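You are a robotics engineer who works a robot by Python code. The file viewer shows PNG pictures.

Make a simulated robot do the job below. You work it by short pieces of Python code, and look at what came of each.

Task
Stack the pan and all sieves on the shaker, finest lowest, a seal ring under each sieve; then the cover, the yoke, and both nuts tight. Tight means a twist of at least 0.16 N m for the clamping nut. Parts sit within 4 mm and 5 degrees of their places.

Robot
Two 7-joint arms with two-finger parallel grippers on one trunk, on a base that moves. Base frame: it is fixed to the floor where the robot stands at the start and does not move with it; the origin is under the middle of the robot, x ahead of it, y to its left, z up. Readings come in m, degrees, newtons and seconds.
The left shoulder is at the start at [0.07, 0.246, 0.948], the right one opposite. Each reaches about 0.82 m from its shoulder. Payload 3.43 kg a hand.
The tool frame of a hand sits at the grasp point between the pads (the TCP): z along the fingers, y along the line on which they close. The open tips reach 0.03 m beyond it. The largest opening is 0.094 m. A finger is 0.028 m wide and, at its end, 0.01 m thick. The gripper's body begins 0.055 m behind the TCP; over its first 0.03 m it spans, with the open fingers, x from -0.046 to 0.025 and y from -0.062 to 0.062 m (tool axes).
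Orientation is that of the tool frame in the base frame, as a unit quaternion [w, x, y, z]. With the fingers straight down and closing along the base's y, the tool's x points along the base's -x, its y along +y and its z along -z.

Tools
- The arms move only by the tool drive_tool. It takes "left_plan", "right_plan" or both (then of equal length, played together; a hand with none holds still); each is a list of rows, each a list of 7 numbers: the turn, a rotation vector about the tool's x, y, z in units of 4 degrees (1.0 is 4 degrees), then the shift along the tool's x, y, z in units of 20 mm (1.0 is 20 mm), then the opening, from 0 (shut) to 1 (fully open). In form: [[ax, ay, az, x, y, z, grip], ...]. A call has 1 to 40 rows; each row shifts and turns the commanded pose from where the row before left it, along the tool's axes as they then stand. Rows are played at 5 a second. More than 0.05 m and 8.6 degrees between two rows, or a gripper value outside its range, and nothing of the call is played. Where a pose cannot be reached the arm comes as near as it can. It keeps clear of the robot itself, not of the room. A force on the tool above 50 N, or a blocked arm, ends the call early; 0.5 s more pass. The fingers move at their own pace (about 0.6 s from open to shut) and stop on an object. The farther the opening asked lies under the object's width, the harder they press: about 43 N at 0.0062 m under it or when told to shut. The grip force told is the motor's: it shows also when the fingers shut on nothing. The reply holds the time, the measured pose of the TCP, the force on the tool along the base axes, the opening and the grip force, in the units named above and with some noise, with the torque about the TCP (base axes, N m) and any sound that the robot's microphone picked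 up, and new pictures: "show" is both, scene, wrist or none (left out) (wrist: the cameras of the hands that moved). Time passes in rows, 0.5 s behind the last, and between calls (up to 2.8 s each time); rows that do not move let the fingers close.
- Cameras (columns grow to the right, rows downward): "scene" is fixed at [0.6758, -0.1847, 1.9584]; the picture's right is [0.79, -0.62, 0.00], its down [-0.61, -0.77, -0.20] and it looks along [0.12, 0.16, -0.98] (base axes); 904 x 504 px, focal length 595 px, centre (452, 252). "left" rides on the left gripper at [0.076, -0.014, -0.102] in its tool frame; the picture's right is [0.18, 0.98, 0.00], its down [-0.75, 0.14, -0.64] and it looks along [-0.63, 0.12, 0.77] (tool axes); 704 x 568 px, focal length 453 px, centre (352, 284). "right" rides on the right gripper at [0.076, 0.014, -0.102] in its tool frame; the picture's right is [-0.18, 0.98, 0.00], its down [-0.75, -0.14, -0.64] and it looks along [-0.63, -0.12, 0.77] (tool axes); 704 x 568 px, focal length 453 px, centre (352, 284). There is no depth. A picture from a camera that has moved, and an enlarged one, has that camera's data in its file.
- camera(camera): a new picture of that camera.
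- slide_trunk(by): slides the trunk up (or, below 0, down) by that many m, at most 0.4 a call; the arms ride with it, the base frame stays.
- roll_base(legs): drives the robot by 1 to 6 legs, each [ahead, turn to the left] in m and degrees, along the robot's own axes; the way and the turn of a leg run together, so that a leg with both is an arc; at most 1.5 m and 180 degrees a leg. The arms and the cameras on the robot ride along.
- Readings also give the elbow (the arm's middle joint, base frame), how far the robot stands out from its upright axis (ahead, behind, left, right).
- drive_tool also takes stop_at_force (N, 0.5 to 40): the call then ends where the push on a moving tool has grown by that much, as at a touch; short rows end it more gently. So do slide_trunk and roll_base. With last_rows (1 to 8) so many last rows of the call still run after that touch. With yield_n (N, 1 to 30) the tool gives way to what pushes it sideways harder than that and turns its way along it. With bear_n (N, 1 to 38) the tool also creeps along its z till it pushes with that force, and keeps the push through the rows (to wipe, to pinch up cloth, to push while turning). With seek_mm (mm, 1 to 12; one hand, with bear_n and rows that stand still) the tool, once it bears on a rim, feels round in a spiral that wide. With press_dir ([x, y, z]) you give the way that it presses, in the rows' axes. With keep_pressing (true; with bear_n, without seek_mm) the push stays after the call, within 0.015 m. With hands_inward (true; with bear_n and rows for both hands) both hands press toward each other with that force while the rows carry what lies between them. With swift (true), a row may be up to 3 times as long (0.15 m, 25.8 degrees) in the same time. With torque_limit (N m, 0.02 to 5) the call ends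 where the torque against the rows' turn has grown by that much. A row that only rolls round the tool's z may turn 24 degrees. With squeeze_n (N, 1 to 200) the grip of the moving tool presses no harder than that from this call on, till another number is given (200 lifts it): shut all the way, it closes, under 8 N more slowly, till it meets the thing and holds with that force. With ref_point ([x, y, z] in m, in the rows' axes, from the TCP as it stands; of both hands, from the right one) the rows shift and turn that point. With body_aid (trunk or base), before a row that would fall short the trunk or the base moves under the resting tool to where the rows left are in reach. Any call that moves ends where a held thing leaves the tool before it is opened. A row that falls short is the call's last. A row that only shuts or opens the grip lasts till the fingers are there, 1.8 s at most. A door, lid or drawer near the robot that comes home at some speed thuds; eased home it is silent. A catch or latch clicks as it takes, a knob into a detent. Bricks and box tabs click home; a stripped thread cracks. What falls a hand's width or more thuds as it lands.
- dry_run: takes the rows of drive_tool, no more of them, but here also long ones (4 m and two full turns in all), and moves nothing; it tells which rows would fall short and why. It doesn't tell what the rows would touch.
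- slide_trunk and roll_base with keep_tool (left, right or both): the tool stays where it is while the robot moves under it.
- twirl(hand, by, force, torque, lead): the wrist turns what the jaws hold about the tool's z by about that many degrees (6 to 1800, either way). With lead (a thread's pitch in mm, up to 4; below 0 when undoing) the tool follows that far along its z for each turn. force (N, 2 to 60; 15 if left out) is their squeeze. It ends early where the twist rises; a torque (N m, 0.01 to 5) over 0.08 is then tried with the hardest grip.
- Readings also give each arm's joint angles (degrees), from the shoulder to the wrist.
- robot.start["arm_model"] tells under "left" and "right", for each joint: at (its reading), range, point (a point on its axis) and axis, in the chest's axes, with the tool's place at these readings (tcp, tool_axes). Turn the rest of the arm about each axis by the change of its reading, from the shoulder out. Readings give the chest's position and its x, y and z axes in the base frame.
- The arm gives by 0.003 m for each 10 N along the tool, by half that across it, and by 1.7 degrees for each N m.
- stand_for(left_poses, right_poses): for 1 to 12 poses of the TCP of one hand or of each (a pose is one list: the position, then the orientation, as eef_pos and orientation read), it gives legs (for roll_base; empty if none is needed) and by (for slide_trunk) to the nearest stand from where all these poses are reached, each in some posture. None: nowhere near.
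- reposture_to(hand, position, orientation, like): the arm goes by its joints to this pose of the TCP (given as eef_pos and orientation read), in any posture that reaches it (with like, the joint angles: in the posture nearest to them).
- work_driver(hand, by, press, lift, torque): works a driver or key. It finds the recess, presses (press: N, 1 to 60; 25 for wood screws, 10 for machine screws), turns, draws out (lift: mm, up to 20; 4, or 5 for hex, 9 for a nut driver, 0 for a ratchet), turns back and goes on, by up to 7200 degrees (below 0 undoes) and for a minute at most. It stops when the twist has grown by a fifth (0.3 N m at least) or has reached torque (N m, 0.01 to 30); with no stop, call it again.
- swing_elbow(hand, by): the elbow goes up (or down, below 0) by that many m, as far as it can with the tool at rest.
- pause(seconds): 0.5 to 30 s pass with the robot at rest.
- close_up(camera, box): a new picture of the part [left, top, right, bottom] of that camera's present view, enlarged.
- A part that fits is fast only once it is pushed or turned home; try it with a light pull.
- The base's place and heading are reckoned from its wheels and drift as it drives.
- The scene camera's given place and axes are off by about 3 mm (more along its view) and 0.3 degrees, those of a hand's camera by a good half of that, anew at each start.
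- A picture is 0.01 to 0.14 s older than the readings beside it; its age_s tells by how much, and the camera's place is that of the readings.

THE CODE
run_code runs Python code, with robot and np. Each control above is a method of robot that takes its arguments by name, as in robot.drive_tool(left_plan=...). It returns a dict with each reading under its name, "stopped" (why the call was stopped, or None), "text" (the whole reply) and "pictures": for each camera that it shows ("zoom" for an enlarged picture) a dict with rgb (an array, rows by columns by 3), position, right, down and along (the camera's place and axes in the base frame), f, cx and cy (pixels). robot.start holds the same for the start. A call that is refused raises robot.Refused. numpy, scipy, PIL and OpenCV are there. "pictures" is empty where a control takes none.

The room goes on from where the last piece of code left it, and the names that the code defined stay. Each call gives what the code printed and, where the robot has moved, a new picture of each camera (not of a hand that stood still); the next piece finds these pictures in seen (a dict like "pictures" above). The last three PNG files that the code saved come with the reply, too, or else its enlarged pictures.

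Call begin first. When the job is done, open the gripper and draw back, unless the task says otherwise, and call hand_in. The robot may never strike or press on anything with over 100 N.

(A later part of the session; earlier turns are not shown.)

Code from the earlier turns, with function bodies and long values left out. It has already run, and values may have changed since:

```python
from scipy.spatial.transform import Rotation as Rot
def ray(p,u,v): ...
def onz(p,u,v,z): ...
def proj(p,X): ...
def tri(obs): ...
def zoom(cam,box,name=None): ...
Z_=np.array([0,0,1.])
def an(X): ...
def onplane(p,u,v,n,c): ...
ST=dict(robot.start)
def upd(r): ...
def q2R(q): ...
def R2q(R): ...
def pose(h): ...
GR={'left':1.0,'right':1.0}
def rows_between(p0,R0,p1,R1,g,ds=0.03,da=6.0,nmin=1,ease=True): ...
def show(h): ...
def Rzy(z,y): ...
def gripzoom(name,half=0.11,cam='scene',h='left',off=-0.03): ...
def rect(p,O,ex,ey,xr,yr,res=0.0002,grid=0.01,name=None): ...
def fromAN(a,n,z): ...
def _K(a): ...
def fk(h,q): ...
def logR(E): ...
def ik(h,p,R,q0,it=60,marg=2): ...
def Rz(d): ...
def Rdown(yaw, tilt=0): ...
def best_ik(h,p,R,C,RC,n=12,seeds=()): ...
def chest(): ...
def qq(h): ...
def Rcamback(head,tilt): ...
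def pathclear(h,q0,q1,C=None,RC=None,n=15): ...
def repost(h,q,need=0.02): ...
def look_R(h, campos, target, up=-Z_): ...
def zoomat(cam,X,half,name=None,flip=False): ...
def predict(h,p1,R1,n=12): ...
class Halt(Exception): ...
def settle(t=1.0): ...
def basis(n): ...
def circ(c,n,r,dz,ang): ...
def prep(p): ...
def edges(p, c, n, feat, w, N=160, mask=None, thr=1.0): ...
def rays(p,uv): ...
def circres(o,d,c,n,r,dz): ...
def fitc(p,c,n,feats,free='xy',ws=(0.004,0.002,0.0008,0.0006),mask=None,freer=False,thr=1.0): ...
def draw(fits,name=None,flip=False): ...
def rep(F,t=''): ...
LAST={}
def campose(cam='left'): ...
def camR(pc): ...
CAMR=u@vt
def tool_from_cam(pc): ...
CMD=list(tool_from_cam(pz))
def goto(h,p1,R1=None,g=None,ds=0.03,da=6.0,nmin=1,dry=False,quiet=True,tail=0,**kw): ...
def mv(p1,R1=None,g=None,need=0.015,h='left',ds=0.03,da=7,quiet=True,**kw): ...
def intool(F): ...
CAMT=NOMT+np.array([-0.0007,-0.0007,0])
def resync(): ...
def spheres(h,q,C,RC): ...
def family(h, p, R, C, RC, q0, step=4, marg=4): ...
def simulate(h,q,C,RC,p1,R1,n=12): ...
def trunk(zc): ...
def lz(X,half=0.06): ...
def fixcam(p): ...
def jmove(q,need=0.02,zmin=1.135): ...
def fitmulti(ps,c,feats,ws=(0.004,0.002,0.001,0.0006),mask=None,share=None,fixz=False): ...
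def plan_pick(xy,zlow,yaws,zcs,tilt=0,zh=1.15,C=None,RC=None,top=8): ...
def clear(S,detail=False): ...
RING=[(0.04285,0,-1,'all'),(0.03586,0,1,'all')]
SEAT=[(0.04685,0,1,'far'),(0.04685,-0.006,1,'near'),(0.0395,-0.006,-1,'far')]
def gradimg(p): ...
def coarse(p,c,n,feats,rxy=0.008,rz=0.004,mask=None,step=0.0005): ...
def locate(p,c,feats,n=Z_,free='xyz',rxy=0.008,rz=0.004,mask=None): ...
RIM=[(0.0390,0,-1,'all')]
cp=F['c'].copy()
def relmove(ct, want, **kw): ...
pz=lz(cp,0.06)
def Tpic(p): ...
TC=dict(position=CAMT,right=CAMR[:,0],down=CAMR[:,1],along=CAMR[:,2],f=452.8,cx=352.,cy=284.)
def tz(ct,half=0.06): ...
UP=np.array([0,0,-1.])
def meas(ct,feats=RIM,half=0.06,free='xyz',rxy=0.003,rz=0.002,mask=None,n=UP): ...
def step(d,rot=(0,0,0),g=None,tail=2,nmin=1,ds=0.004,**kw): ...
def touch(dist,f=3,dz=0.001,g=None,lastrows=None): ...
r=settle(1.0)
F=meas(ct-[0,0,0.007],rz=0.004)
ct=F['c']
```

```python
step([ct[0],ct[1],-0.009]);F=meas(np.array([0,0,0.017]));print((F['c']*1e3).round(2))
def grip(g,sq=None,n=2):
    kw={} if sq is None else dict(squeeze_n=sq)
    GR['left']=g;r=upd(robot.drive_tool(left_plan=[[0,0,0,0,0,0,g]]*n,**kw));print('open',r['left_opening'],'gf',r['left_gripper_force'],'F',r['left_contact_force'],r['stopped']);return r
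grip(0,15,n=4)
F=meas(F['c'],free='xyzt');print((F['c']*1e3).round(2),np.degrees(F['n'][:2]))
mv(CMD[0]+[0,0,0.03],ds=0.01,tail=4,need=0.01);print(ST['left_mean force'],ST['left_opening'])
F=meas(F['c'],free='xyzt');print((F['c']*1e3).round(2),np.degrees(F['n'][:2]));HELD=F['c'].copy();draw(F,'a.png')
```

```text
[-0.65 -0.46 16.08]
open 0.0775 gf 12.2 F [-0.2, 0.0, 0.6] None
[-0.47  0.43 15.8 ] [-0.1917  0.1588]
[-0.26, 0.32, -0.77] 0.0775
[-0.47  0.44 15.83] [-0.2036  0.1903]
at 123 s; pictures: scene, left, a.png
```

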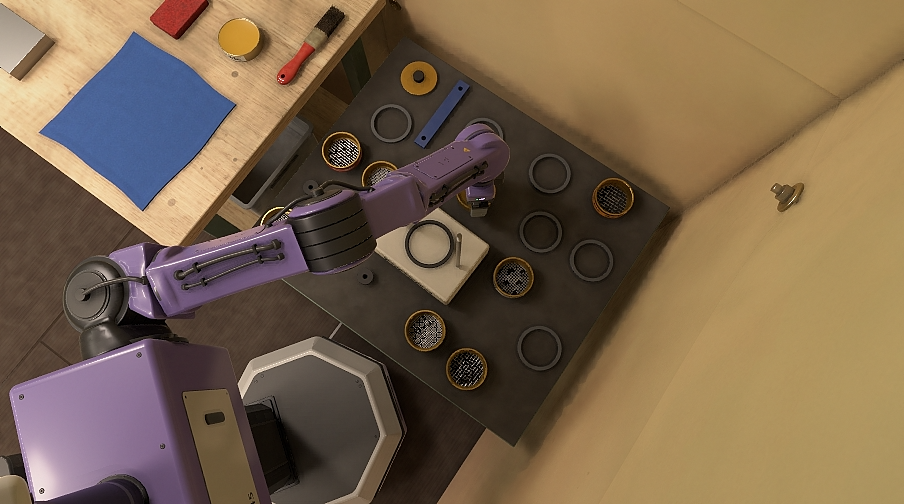

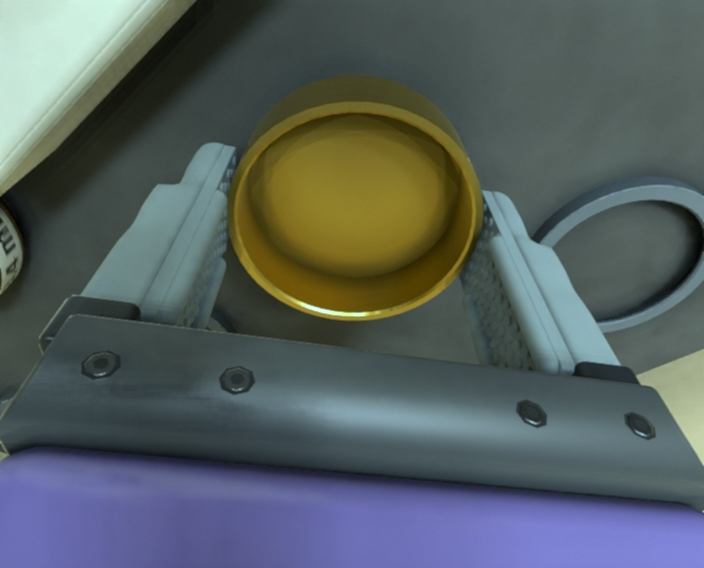

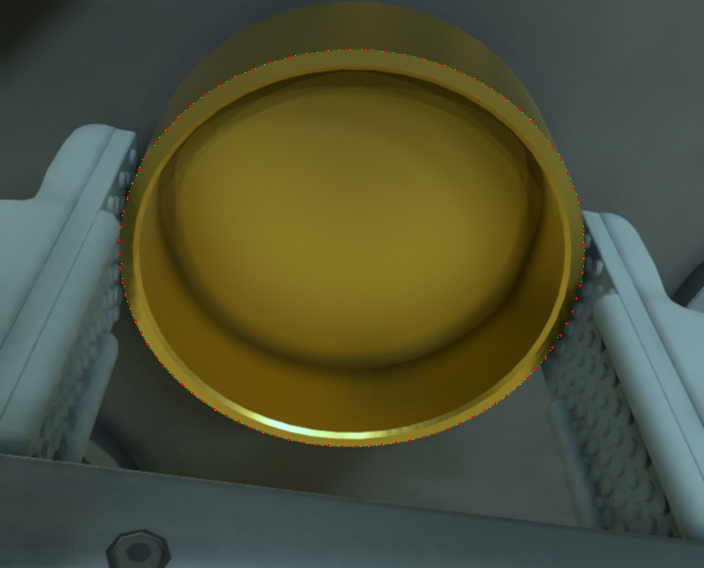

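```python
SC=np.array([0.7932,0.0338,0.8478])
mv([CMD[0][0],CMD[0][1],1.12],Rdown(130),need=0.01)
trunk(1.25);show('left')
def to_stack_hover(z=1.17,yaw=130,seed=[160,-7,-5,107,27,-64,-6]):
    C,RC=chest();q,ok=ik('left',RC.T@(np.array([SC[0],SC[1],z])-C),RC.T@Rdown(yaw),seed);assert ok
    jmove(q,zmin=1.15);mv([SC[0],SC[1],z],Rdown(yaw));show('left')
to_stack_hover()
print(predict('left',np.array([SC[0],SC[1],0.88]),Rdown(130)))
mv([SC[0],SC[1],1.0],Rdown(130),need=0.005,ds=0.025)
mv([SC[0],SC[1],0.93],Rdown(130),need=0.005,ds=0.012,tail=2);show('left')
```

```text
left p [0.9331 0.0656 1.1678] an [ 0.9115 -0.2101  1.1678] z [ 0.004 -0.001 -1.   ] y [0.547 0.837 0.001] F [0.4, -1.1, 0.4] M [0.01, -0.02, 0.01] open 0.0775 12.2 
   q [133.8, -10.3, -28.8, 68.8, 53.9, -86.9, -13.2] elbow an [ 0.591 -0.13   1.432] chest [0.2571, -0.0584, 1.2512]
q [162.2, -7.6, -5.4, 105.9, 28.5, -67.3, -5.3] stopped None minclear post1 0.092
left p [0.7923 0.0325 1.1681] an [ 0.7672 -0.2006  1.1681] z [-0.005 -0.003 -1.   ] y [ 0.547  0.837 -0.005] F [0.2, -0.3, -0.9] M [0.0, 0.0, 0.0] open 0.0775 12.9 
   q [162.0, -7.1, -5.5, 105.9, 28.7, -67.3, -5.5] elbow an [ 0.505 -0.063  1.516] chest [0.2592, -0.0587, 1.2517]
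(True, array([120.1735,  -4.5656,  -4.0622,  99.7224,  22.3687, -24.6202, -22.1659]), {'post0': 0.01, 'post1': 0.011, 'wallR': 0.31, 'wallB': 0.314, 'frame': 0.492, 'bench': 0.281, 'table': 0.112})
left p [0.7902 0.0314 0.9301] an [ 0.7649 -0.201   0.9301] z [ 0.003 -0.005 -1.   ] y [ 0.546  0.838 -0.003] F [0.1, -0.4, -0.5] M [-0.03, 0.0, 0.04] open 0.0775 11.8 
   q [129.2, -4.3, -3.3, 104.7, 20.9, -29.0, -18.9] elbow an [ 0.617 -0.125  1.411] chest [0.2591, -0.0589, 1.2517]
at 134 s; pictures: scene, right, left
```

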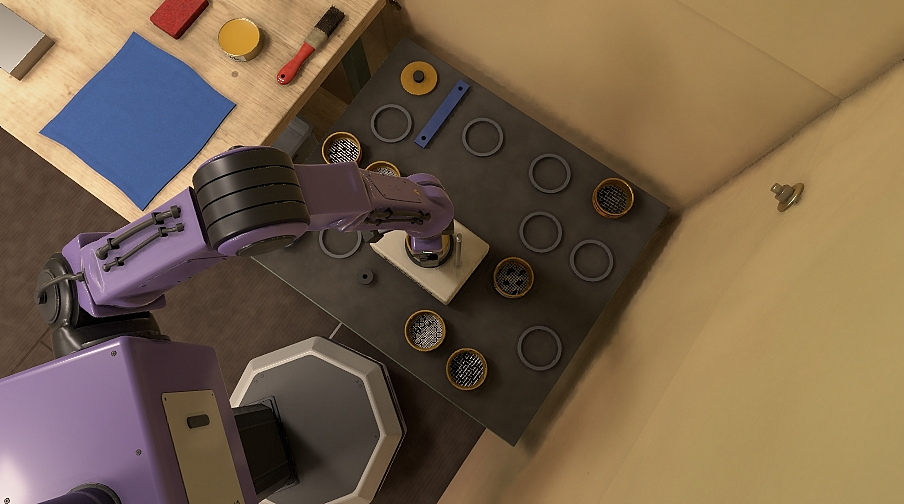

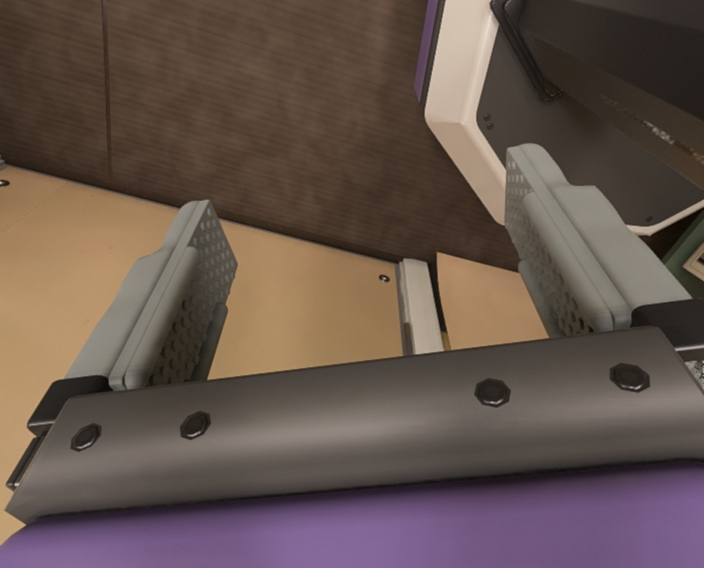

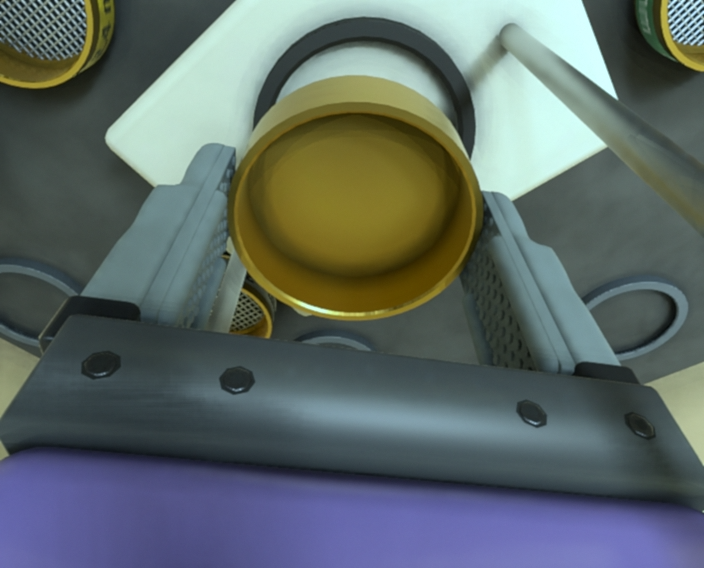

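```python
def occl(held,cyls,opening=None,solid=True):
    # returns mask(X): True where the tool-frame point X is not hidden by the held piece or the fingers
    def m(X):
        d=X-CAMT;ok=np.ones(len(X),bool)
        for r,z0,z1,*ri in cyls:
            for z in np.linspace(held[2]+z0,held[2]+z1,5):
                t=(z-CAMT[2])/d[:,2];P=CAMT+d*t[:,None];rr=np.hypot(P[:,0]-held[0],P[:,1]-held[1])
                ok&=~((t<0.999)&(rr<r+0.0012)&(rr>(ri[0]-0.0012 if ri else -1)))
        o=(ST['left_opening'] if opening is None else opening)/2
        for z in np.linspace(-0.05,0.031,28):
            t=(z-CAMT[2])/d[:,2];P=CAMT+d*t[:,None];ay=np.abs(P[:,1])
            ok&=~((t<0.999)&(np.abs(P[:,0])<0.0165)&(ay>o-(0.004 if z<0.002 else 0.0005))&(ay<o+0.017))
        uv=proj(TC,X);ok&=uv[:,1]<310+(uv[:,0]-75)*0.124
        return ok
    return m
def w2t(X): p,R=pose('left');return R.T@(np.array(X)-p)
def upT(): return pose('left')[1].T@Z_
M=occl(HELD,[(0.039,0,0.023)])
g=w2t(SC);print('expected',g*1e3)
pt=tz(g,0.065)
for fr in ['xy','xyz']:
    F=locate(pt,g,SEAT[:2],n=upT(),free=fr,rxy=0.005,rz=0.0 if fr=='xy' else 0.002,mask=M);print(fr,F['c']*1e3,F['inl'],F['tot'],F['med'])
draw(F,'a.png');H=meas(HELD,rxy=0.001,rz=0.001);print('held',H['c']*1e3)
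```

```text
expected [-0.7932  3.8706 82.2948]
xy [-0.8808  4.6379 82.2932] 49 52 0.10370035038121533
xyz [-0.9753  4.7601 83.4465] 51 51 0.0361557104841051
held [-0.4253  0.3626 15.9   ]
at 134 s; pictures: a.png
```

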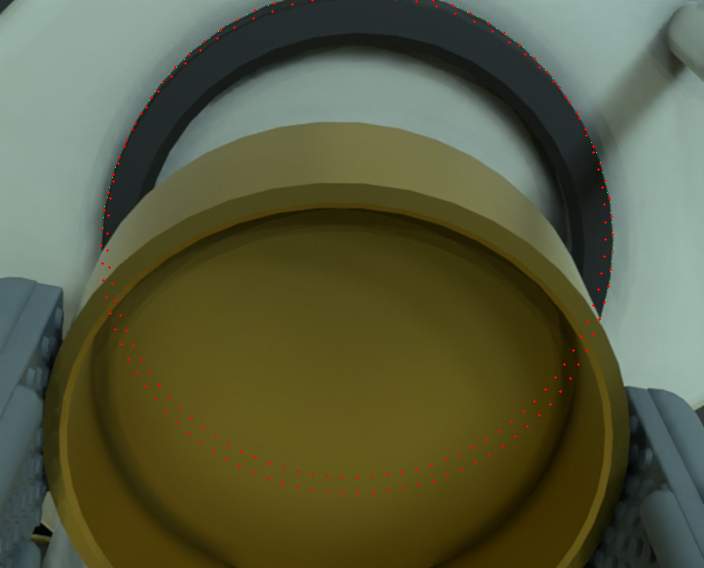

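```python
def tz(ct,half=0.06,top=None):
    c=proj(TC,ct);d=(np.array(ct)-CAMT)@TC['along'];w=min(half*452.8/d,352);wy=min(w*568/704,284)
    if top is not None: c[1]=min(c[1],proj(TC,np.array(ct)+[top,0,0])[1]+wy)
    c=np.clip(c,[w,wy],[704-w,568-wy])
    p=fixcam(zoom('left',[c[0]-w,c[1]-wy,c[0]+w,c[1]+wy]));LAST['w']=p;return Tpic(p)
def mtarget(g,feats,M,rxy=0.003,rz=0.002,free='xyz',half=0.06):
    return locate(tz(g,half,top=feats[0][0]+0.007),g,feats,n=upT(),free=free,rxy=rxy,rz=rz,mask=M)
def servo(g,held,bottom,feats,M,gaps,tol=0.0006,tries=4):
    # g: target centre (tool frame); bottom: tool z of the held piece's lowest edge; gaps: heights over the target
    g=np.array(g,float)
    for gi,gap in enumerate(gaps):
        for k in range(tries if gi==len(gaps)-1 else 1):
            want=np.array([held[0],held[1],bottom+gap]);d=g-want
            if k>0 and np.linalg.norm(d[:2])<tol: break
            if k>0:
                d[2]=0;nrm=np.linalg.norm(d)
                if nrm<0.0012: d*=0.9
            step(d,ds=0.006)
            F=mtarget(g-d,feats,M);g=F['c'];print('gap %.1f'%((g[2]-bottom)*1e3),'off',((g-held)[:2]*1e3).round(2),F['inl'],F['tot'],'%.3f'%F['med'],ST['left_contact_force'])
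            if F['inl']<20: draw(F,'a.png');raise Halt('poor fit')
    draw(F,'a.png');return g
g=servo(F['c'],HELD,HELD[2]+0.023,SEAT[:2],M,[0.018,0.003]);show('left')
_=zoomat('scene',[SC[0],SC[1],1.095],0.13,'c.png')
```

```text
gap 18.2 off [-0.88 -1.55] 60 60 0.038 [0.1, 0.2, -0.4]
gap 2.3 off [-0.15 -0.43] 58 58 0.032 [-0.4, 0.9, -0.9]
left p [0.7944 0.0355 0.8875] an [ 0.7701 -0.1983  0.8875] z [ 0.003 -0.005 -1.   ] y [ 0.546  0.838 -0.003] F [-0.4, 0.9, -0.9] M [0.02, 0.02, 0.03] open 0.0775 13.1 
   q [121.7, -3.1, -3.4, 100.5, 19.7, -25.1, -20.5] elbow an [ 0.635 -0.131  1.379] chest [0.259, -0.0588, 1.2517]
at 137 s; pictures: scene, left, a.png, c.png
```

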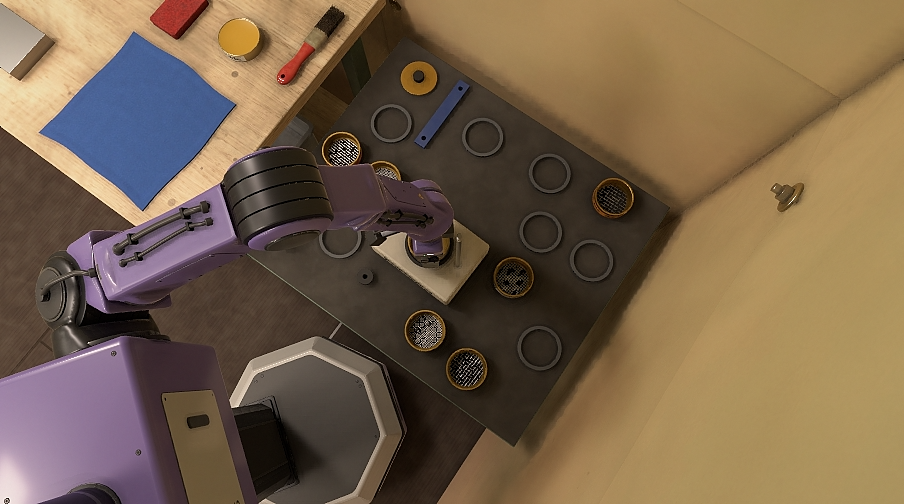

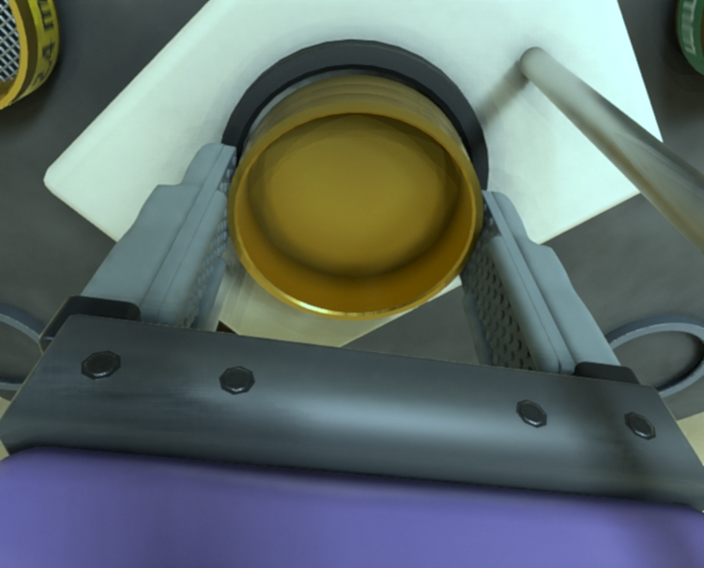

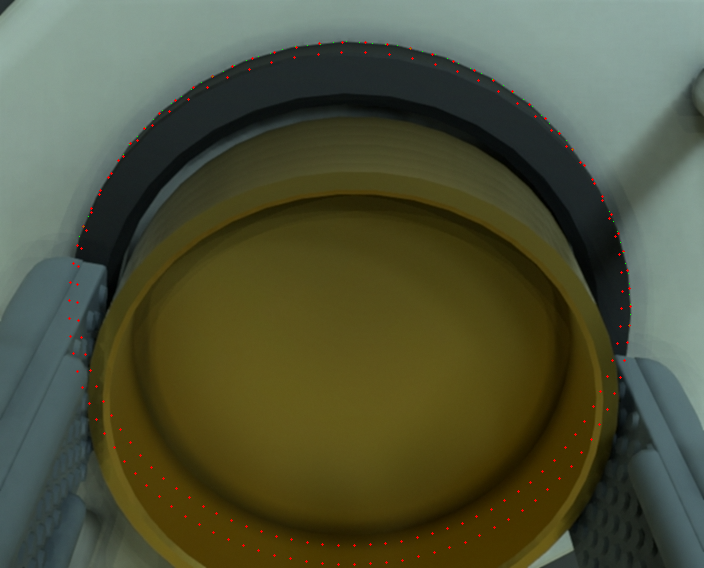

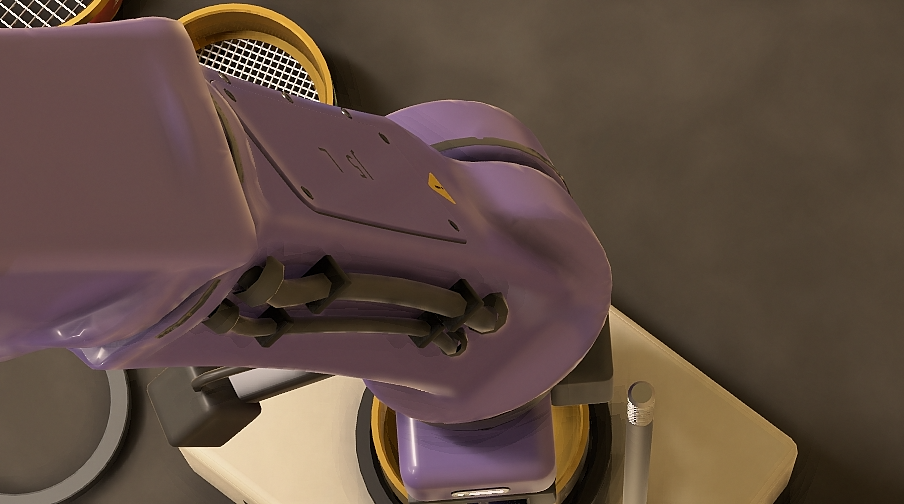

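```python
r=touch(0.012,4);print(r['stopped'],r['left_contact_force'],r['left_eef_pos'])
r=settle(0.8);print(r['left_mean force'])
F=mtarget(g-[0,0,0.008],SEAT[:2],M,rz=0.004);g=F['c'];H=meas(HELD,rxy=0.001,rz=0.001,free='xyzt')
print('seat',g*1e3,'held',H['c']*1e3,np.degrees(H['n'][:2]),'pan top above seat top',(g[2]-H['c'][2])*1e3);draw(F,'a.png')
```

```text
stopped in row 11 (left hand): the force on the tool changed by as much as was asked; the commanded pose now lies on the row's line, as far along as the tool got [0.3, 0.6, -0.1] [0.7945, 0.0343, 0.8812]
[-0.6, -0.29, 0.64]
seat [ 0.3516 -0.128  33.578 ] held [-0.5047  0.4458 15.925 ] [-0.1513  0.2441] pan top above seat top 17.653007185074678
at 141 s; pictures: scene, left, a.png
```

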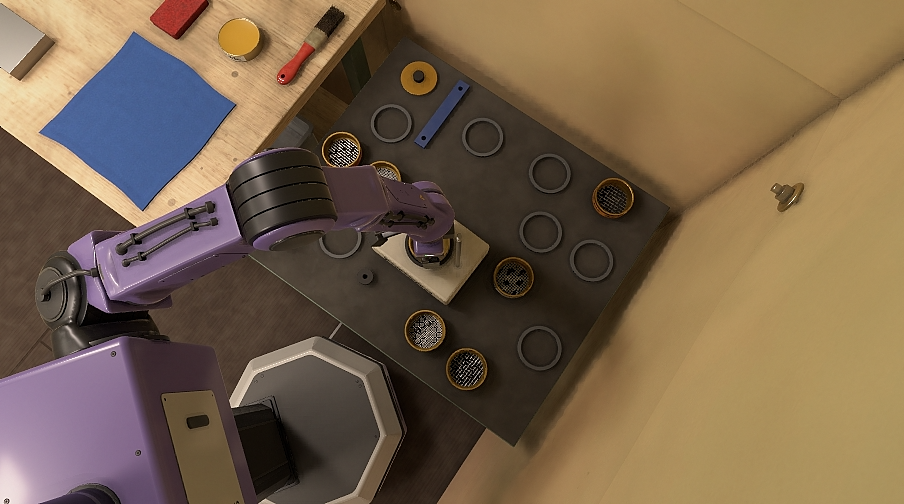

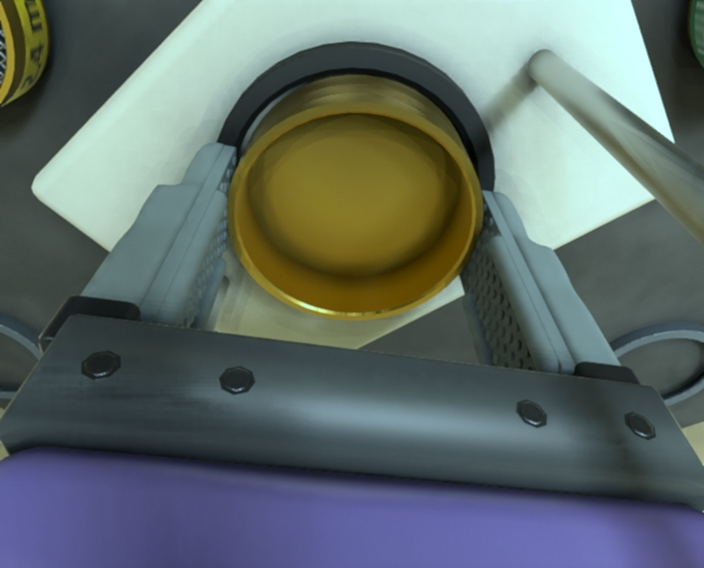

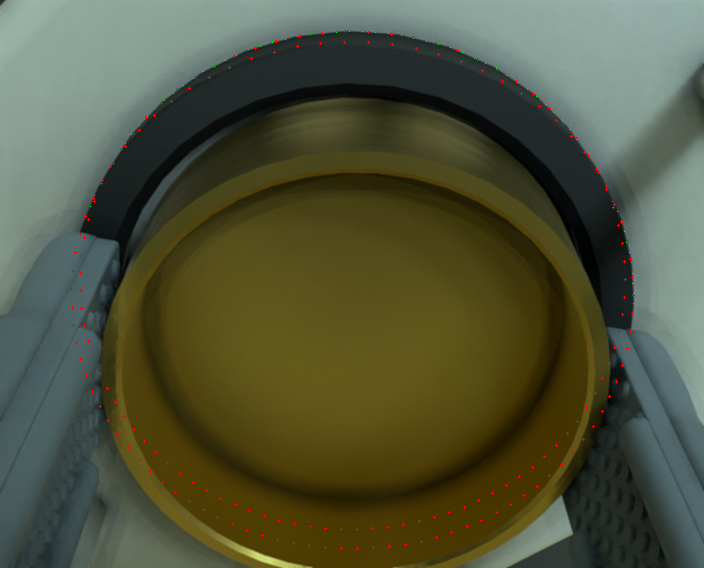

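```python
grip(0.95,n=3)
step([0,0,-0.045],ds=0.01)
M0=occl(np.zeros(3),[])
pt=tz(np.array([0,0,0.07]),0.065,top=0.055)
P=locate(pt,H['c']+[0,0,0.045],RIM,n=upT(),free='xyzt',rxy=0.003,rz=0.002,mask=M0)
S=locate(pt,g+[0,0,0.045],SEAT[:2],n=upT(),free='xyz',rxy=0.003,rz=0.002,mask=occl(P['c'],[(0.039,0,0.023)]))
print('pan',P['c']*1e3,np.degrees(P['n'][:2]-upT()[:2]),P['inl'],'seat',S['c']*1e3,S['inl'],'diff',(P['c']-S['c'])*1e3);draw([P,S],'a.png')
def t2w(c):
    p,R=pose('left');w=LAST['w'];R2=camR(w)@CAMR.T;p2=w['position']-R2@CAMT
    return 0.5*(p+R@c+p2+R2@c)
TOP=t2w(P['c']);print(TOP);LOG=[('pan',TOP)]
```

```text
open 0.0895 gf 0.1 F [0.6, 0.2, 0.2] None
pan [-0.4268  0.605  61.0538] [-0.0405 -0.0117] 99 seat [ 0.2874  0.1849 78.586 ] 89 diff [ -0.7143   0.4201 -17.5322]
[0.7949 0.0346 0.8642]
at 144 s; pictures: scene, left, a.png
```

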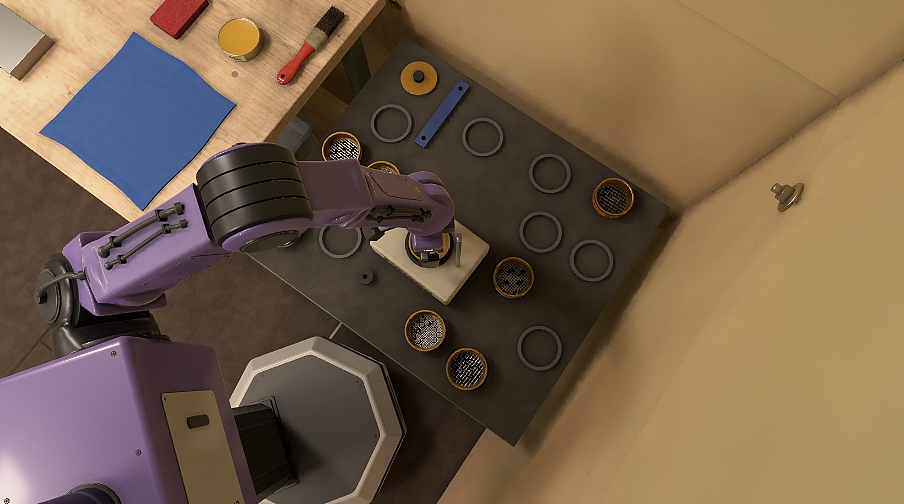

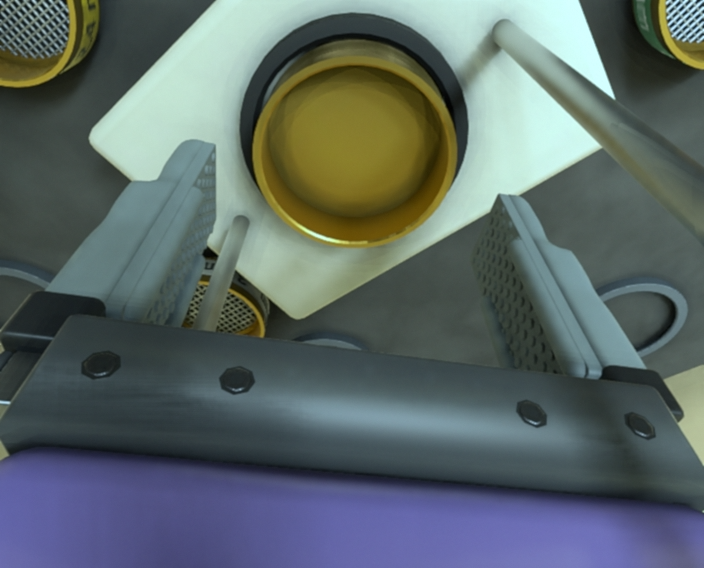

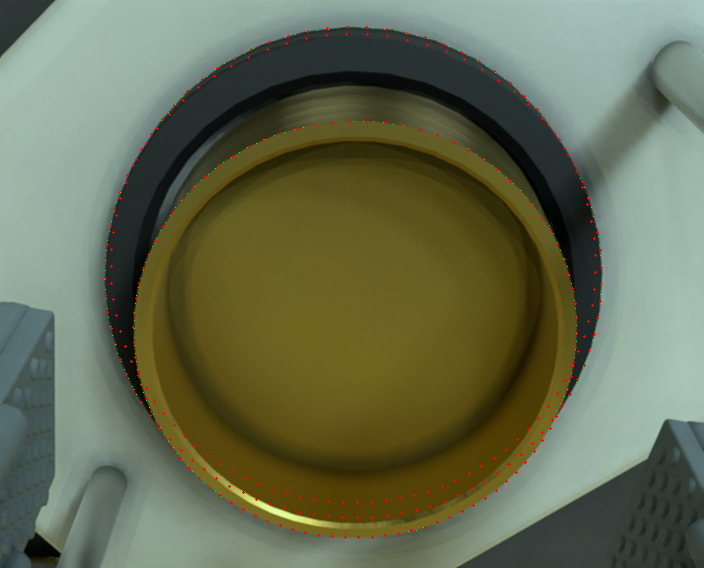

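```python
def rise(z=1.16):
    p=CMD[0]
    if p[2]<0.99: mv([p[0],p[1],1.0],need=0.004,ds=0.02)
    mv([p[0],p[1],z],need=0.004)
def approach(c,feats,yaw,zh=0.875,rxy=0.008):
    c=np.array(c,float)
    mv([c[0],c[1],0.95],Rdown(yaw),g=1.0,need=0.012)
    mv([c[0],c[1],zh],Rdown(yaw),ds=0.02,tail=2,need=0.012)
    F=mtarget(w2t(c),feats,None,rxy=rxy,rz=0.004);print('found',t2w(F['c']),F['c']*1e3,F['inl'],F['tot'],'%.3f'%F['med']);draw(F,'a.png')
    if F['inl']<0.7*F['tot'] or F['inl']<80: raise Halt('poor fit')
    return F['c']
def center(g,feats,zs,tol=0.0012,half=0.06):
    for i,z in enumerate(zs):
        for k in range(3):
            d=g-np.array([-0.0003,0.0004,z])
            if k>0:
                if np.linalg.norm(d[:2])<tol:break
                d[2]=0;d*=0.8
            step(d,ds=0.01);F=mtarget(g-d,feats,occl(np.zeros(3),[]),half=half);g=F['c'];print((g*1e3).round(2),F['inl'],F['tot'],ST['left_contact_force'])
            if F['inl']<40: draw(F,'a.png');raise Halt('poor fit')
    draw(F,'a.png');return g
rise()
c=np.array([0.8942,0.3016,0.786])
o=plan_pick(c,0.81,[130,160,180],[1.25],top=5)
```

```text
clear 0.042 zc 1.25 yaw 180 [146.  19. -30.  78.  25. -76.  20.] [ 96.  30. -10.  59.  23. -43.   6.]
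clear 0.042 zc 1.25 yaw 160 [145.  17. -31.  78.  27. -76.  -2.] [ 96.  29. -12.  59.  26. -44. -15.]
clear 0.042 zc 1.25 yaw 160 [148.  22. -27.  78.  18. -76.   3.] [ 97.  33.  -6.  59.  15. -43. -11.]
clear 0.042 zc 1.25 yaw 130 [148.  22. -26.  78.  18. -76. -26.] [ 97.  33.  -5.  59.  14. -43. -40.]
clear 0.042 zc 1.25 yaw 130 [145.  18. -31.  78.  26. -76. -31.] [ 96.  30. -11.  59.  24. -44. -45.]
at 148 s; pictures: scene, left
```

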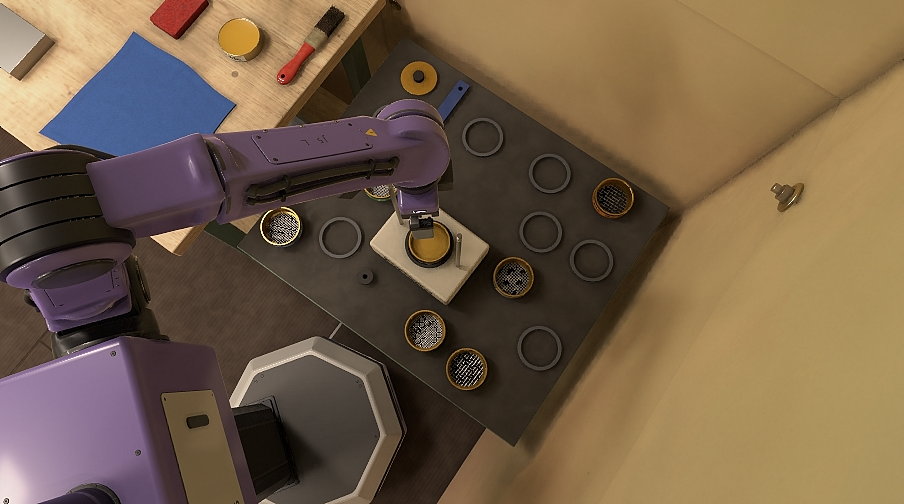

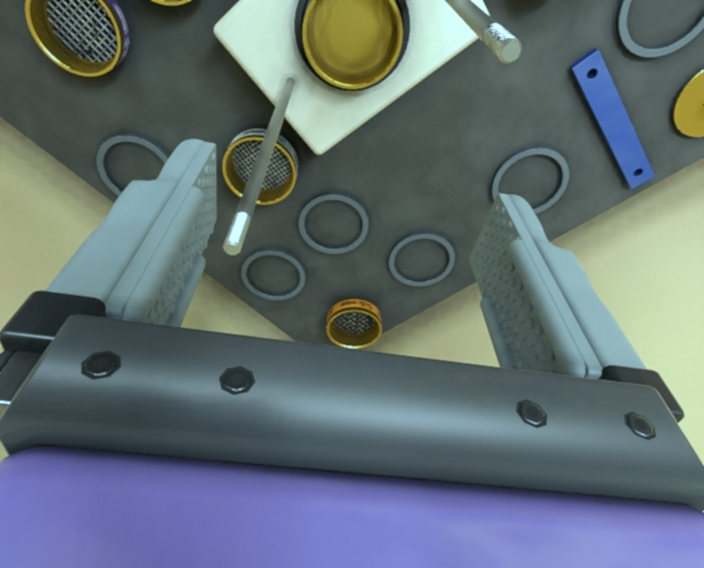

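```python
mv([c[0],c[1],1.16],Rdown(130),g=1.0)
g=approach(c,RING,130)
g=center(g,RING,[0.036,0.027]);show('left')
```

```text
found [0.8951 0.3006 0.785 ] [-0.7526  1.4601 85.2238] 320 320 0.044
[-1.03 -0.15 37.22] 299 320 [-0.1, -0.5, 0.0]
[-0.48  0.69 26.25] 285 320 [0.9, 0.6, 0.6]
left p [0.8942 0.2999 0.8115] an [0.9428 0.0254 0.8115] z [-0.002 -0.006 -1.   ] y [ 0.546  0.838 -0.006] F [0.9, 0.6, 0.6] M [-0.01, 0.0, 0.03] open 0.0937 0.1 
   q [96.9, 34.0, -4.4, 58.7, 12.5, -43.2, -39.4] elbow an [0.722 0.029 1.254] chest [0.2578, -0.059, 1.252]
at 157 s; pictures: scene, left, a.png
```

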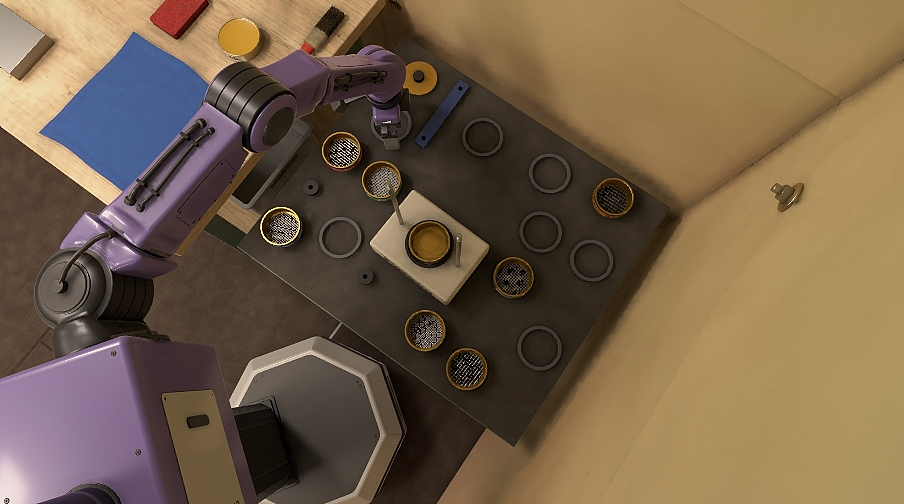

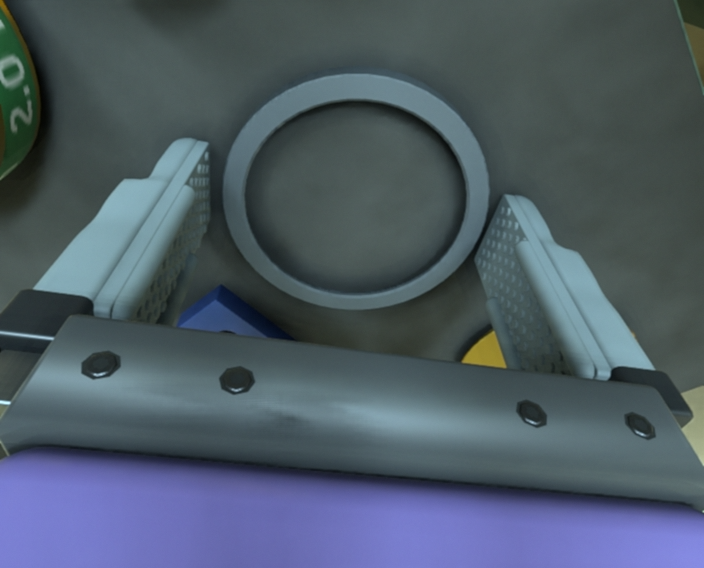

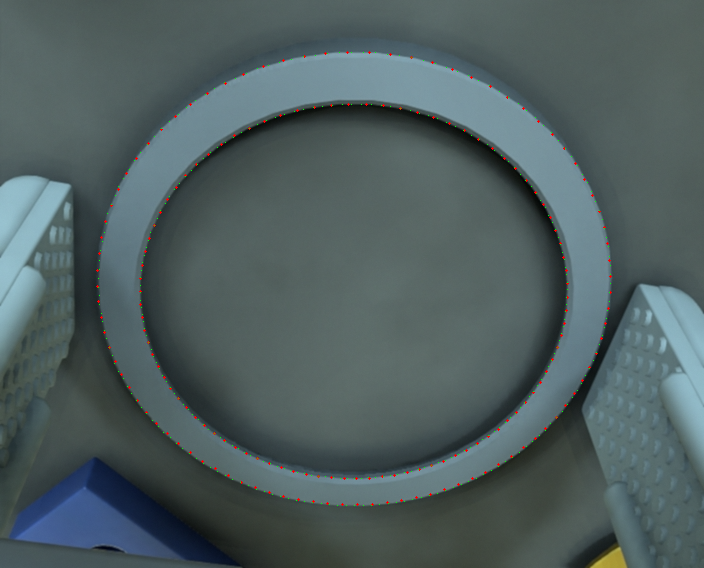

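```python
def take(g,feats,sq=12,half=0.06):
    grip(0,sq,n=4)
    mv(CMD[0]+[0,0,0.025],ds=0.008,tail=4,need=0.01);print('weight',ST['left_mean force'],ST['left_opening'])
    F=meas(g,feats,free='xyzt',mask=occl(np.zeros(3),[]),half=half);print('held',(F['c']*1e3).round(2),'tilt',np.degrees(F['n'][:2]).round(2),F['inl'],F['tot']);draw(F,'a.png')
    if F['inl']<40 or abs(F['c'][2]-g[2])>0.002: raise Halt('held piece not as expected')
    return F['c']
HELD=take(g,RING,10)
```

```text
open 0.0852 gf 11.7 F [-0.1, 1.0, 0.4] None
weight [0.05, 0.12, -0.13] 0.0852
held [-0.31  0.38 25.85] tilt [-0.06 -0.05] 231 269
at 161 s; pictures: scene, left, a.png
```

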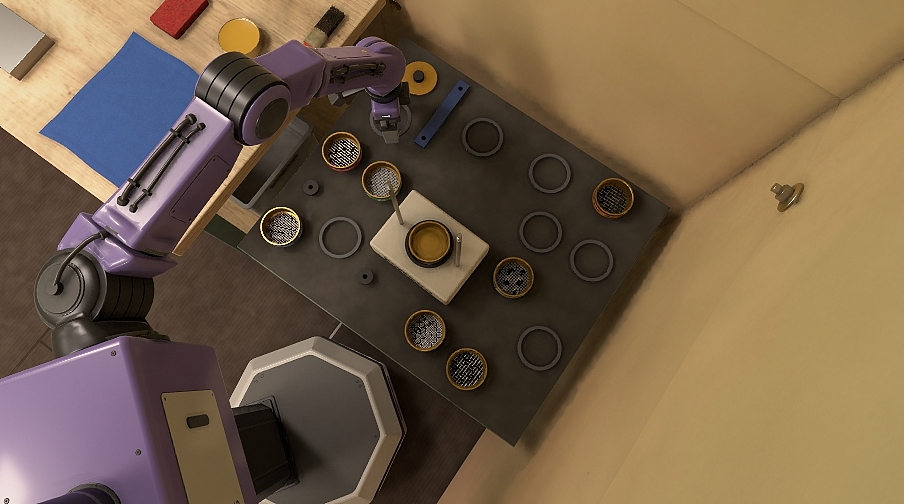

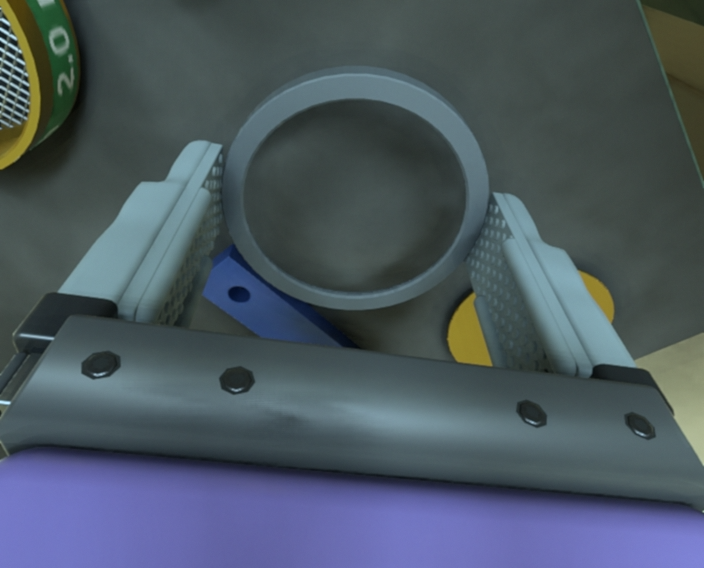

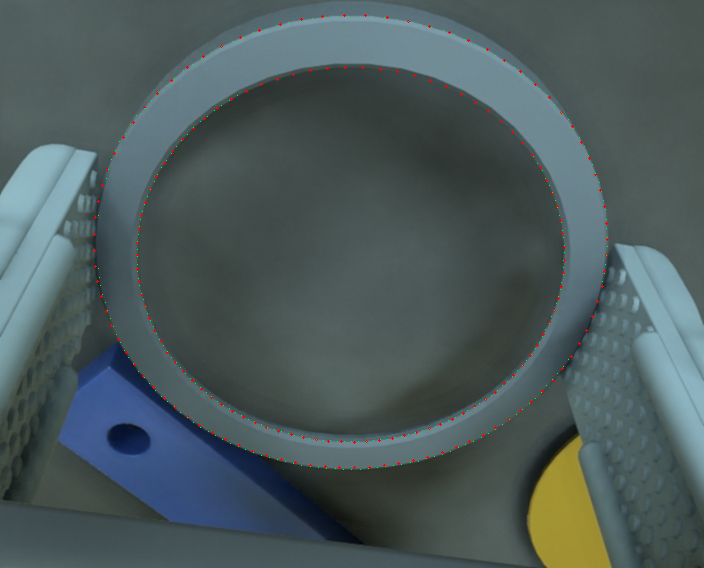

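```python
OFF=P['c']-S['c'];LM=SEAT[:2]
def carry(zh):
    p=CMD[0];mv([p[0],p[1],1.17],Rdown(130),need=0.01)
    to_stack_hover()
    if zh<1.0: mv([TOP[0],TOP[1],1.0],Rdown(130),need=0.005,ds=0.025)
    mv([TOP[0],TOP[1],zh],Rdown(130),need=0.005,ds=0.012,tail=2)
carry(TOP[2]+0.032+0.03)
M=occl(HELD,[(0.043,-0.0005,0.0065,0.0358)])
H=meas(HELD,RING,rxy=0.001,rz=0.001,free='xyzt',mask=M0);print('held',H['c']*1e3,np.degrees(H['n'][:2]))
g=w2t(TOP);pt=tz(g,0.066,top=0.056)
Fr=locate(pt,g,RIM,n=upT(),rxy=0.005,rz=0.002,mask=M)
Fl=locate(pt,g-OFF,LM,n=upT(),rxy=0.005,rz=0.002,mask=M)
print(g*1e3,'rim',Fr['c']*1e3,Fr['inl'],Fr['tot'],'via seat',(Fl['c']+OFF)*1e3,Fl['inl']);draw([Fr,Fl],'a.png')
```

```text
q [162.5, -7.0, -5.0, 106.2, 27.7, -66.6, -5.1] stopped None minclear post0 0.096
left p [0.793  0.0346 1.1698] an [ 0.7685 -0.1988  1.1698] z [-0.007 -0.004 -1.   ] y [ 0.547  0.837 -0.007] F [0.1, 0.1, -0.3] M [-0.01, 0.01, 0.02] open 0.0852 11.8 
   q [161.9, -6.4, -5.2, 105.5, 28.0, -67.5, -5.0] elbow an [ 0.509 -0.062  1.513] chest [0.2578, -0.0591, 1.2521]
held [ 0.6898  0.2257 24.5382] [-0.3372  0.0124]
[-0.5613  2.0617 60.9433] rim [ 2.0779  1.1001 58.6505] 46 58 via seat [-1.5812  1.9088 59.9024] 67
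at 171 s; pictures: scene, left, a.png
```

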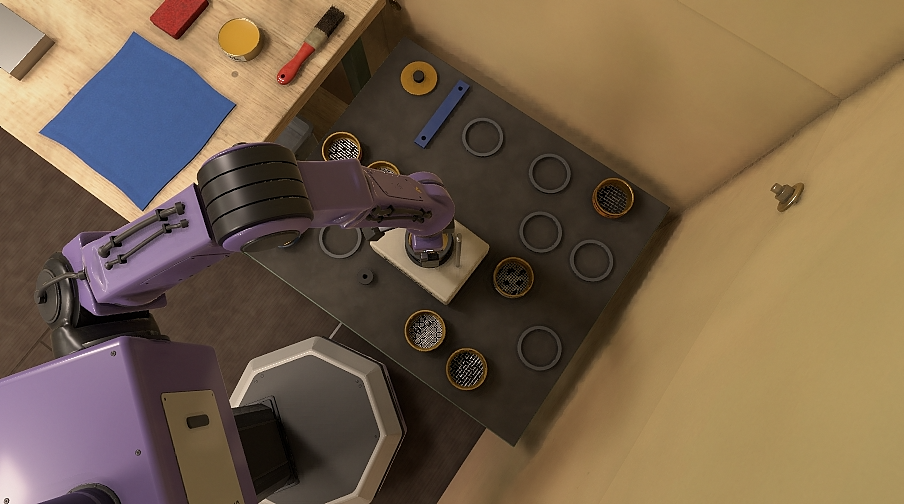

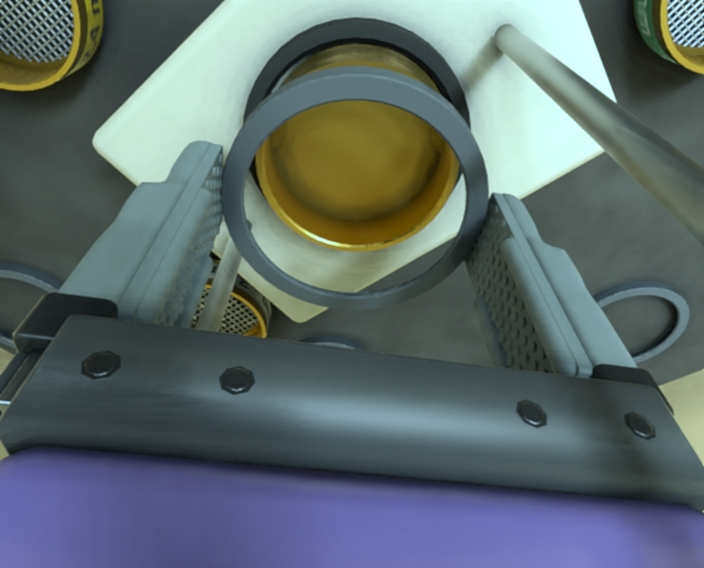

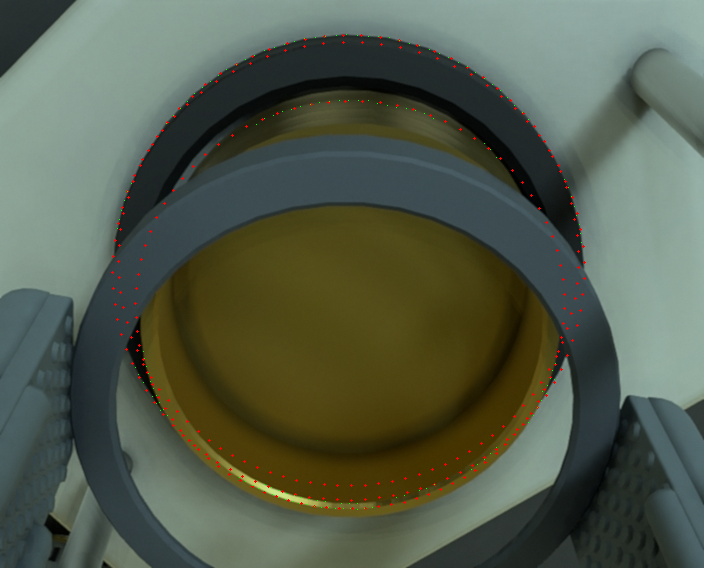

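```python
RIM0=[(0.0390,0,0,'all')];RING0=[(0.04285,0,0,'all'),(0.03586,0,0,'all')]
def check_held(held,feats):
    pt=tz(held,0.062);F=fitc(pt,held,UP,feats,free='xyzt',ws=(0.0006,0.0005),mask=occl(np.zeros(3),[]))
    print('held now',((F['c']-held)*1e3).round(2),'tilt',np.degrees(F['n'][:2]).round(2),F['inl'],F['tot']);return F
H=check_held(HELD,RING0);draw(H,'b.png')
Fr=fitc(pt,Fl['c']+OFF,upT(),RIM0,free='xyz',ws=(0.001,0.0006),mask=M);print('rim',Fr['c']*1e3,Fr['inl'],Fr['tot'])
def servo2(gl,off,held,bottom,feats,M,gaps,**kw):
    # gl: landmark centre; the target is gl+off
    return servo(gl,held-np.array([off[0],off[1],0]),bottom-off[2],feats,M,gaps,**kw)
gl=servo2(Fl['c'],OFF,HELD,HELD[2]+0.006,LM,M,[0.012,0.002])
```

```text
held now [-0.08  0.01 -0.05] tilt [ 0.08 -0.07] 230 248
rim [-1.6361  1.8266 60.9068] 90 91
gap 13.7 off [ 0.25 -0.44] 65 70 0.036 [-0.4, -0.1, -0.4]
gap 1.3 off [ 0.26 -0.55] 58 59 0.036 [0.3, 0.0, 0.1]
gap 1.3 off [ 0.14 -0.52] 58 59 0.038 [0.4, 0.9, 0.0]
at 174 s; pictures: scene, left, b.png, a.png
```

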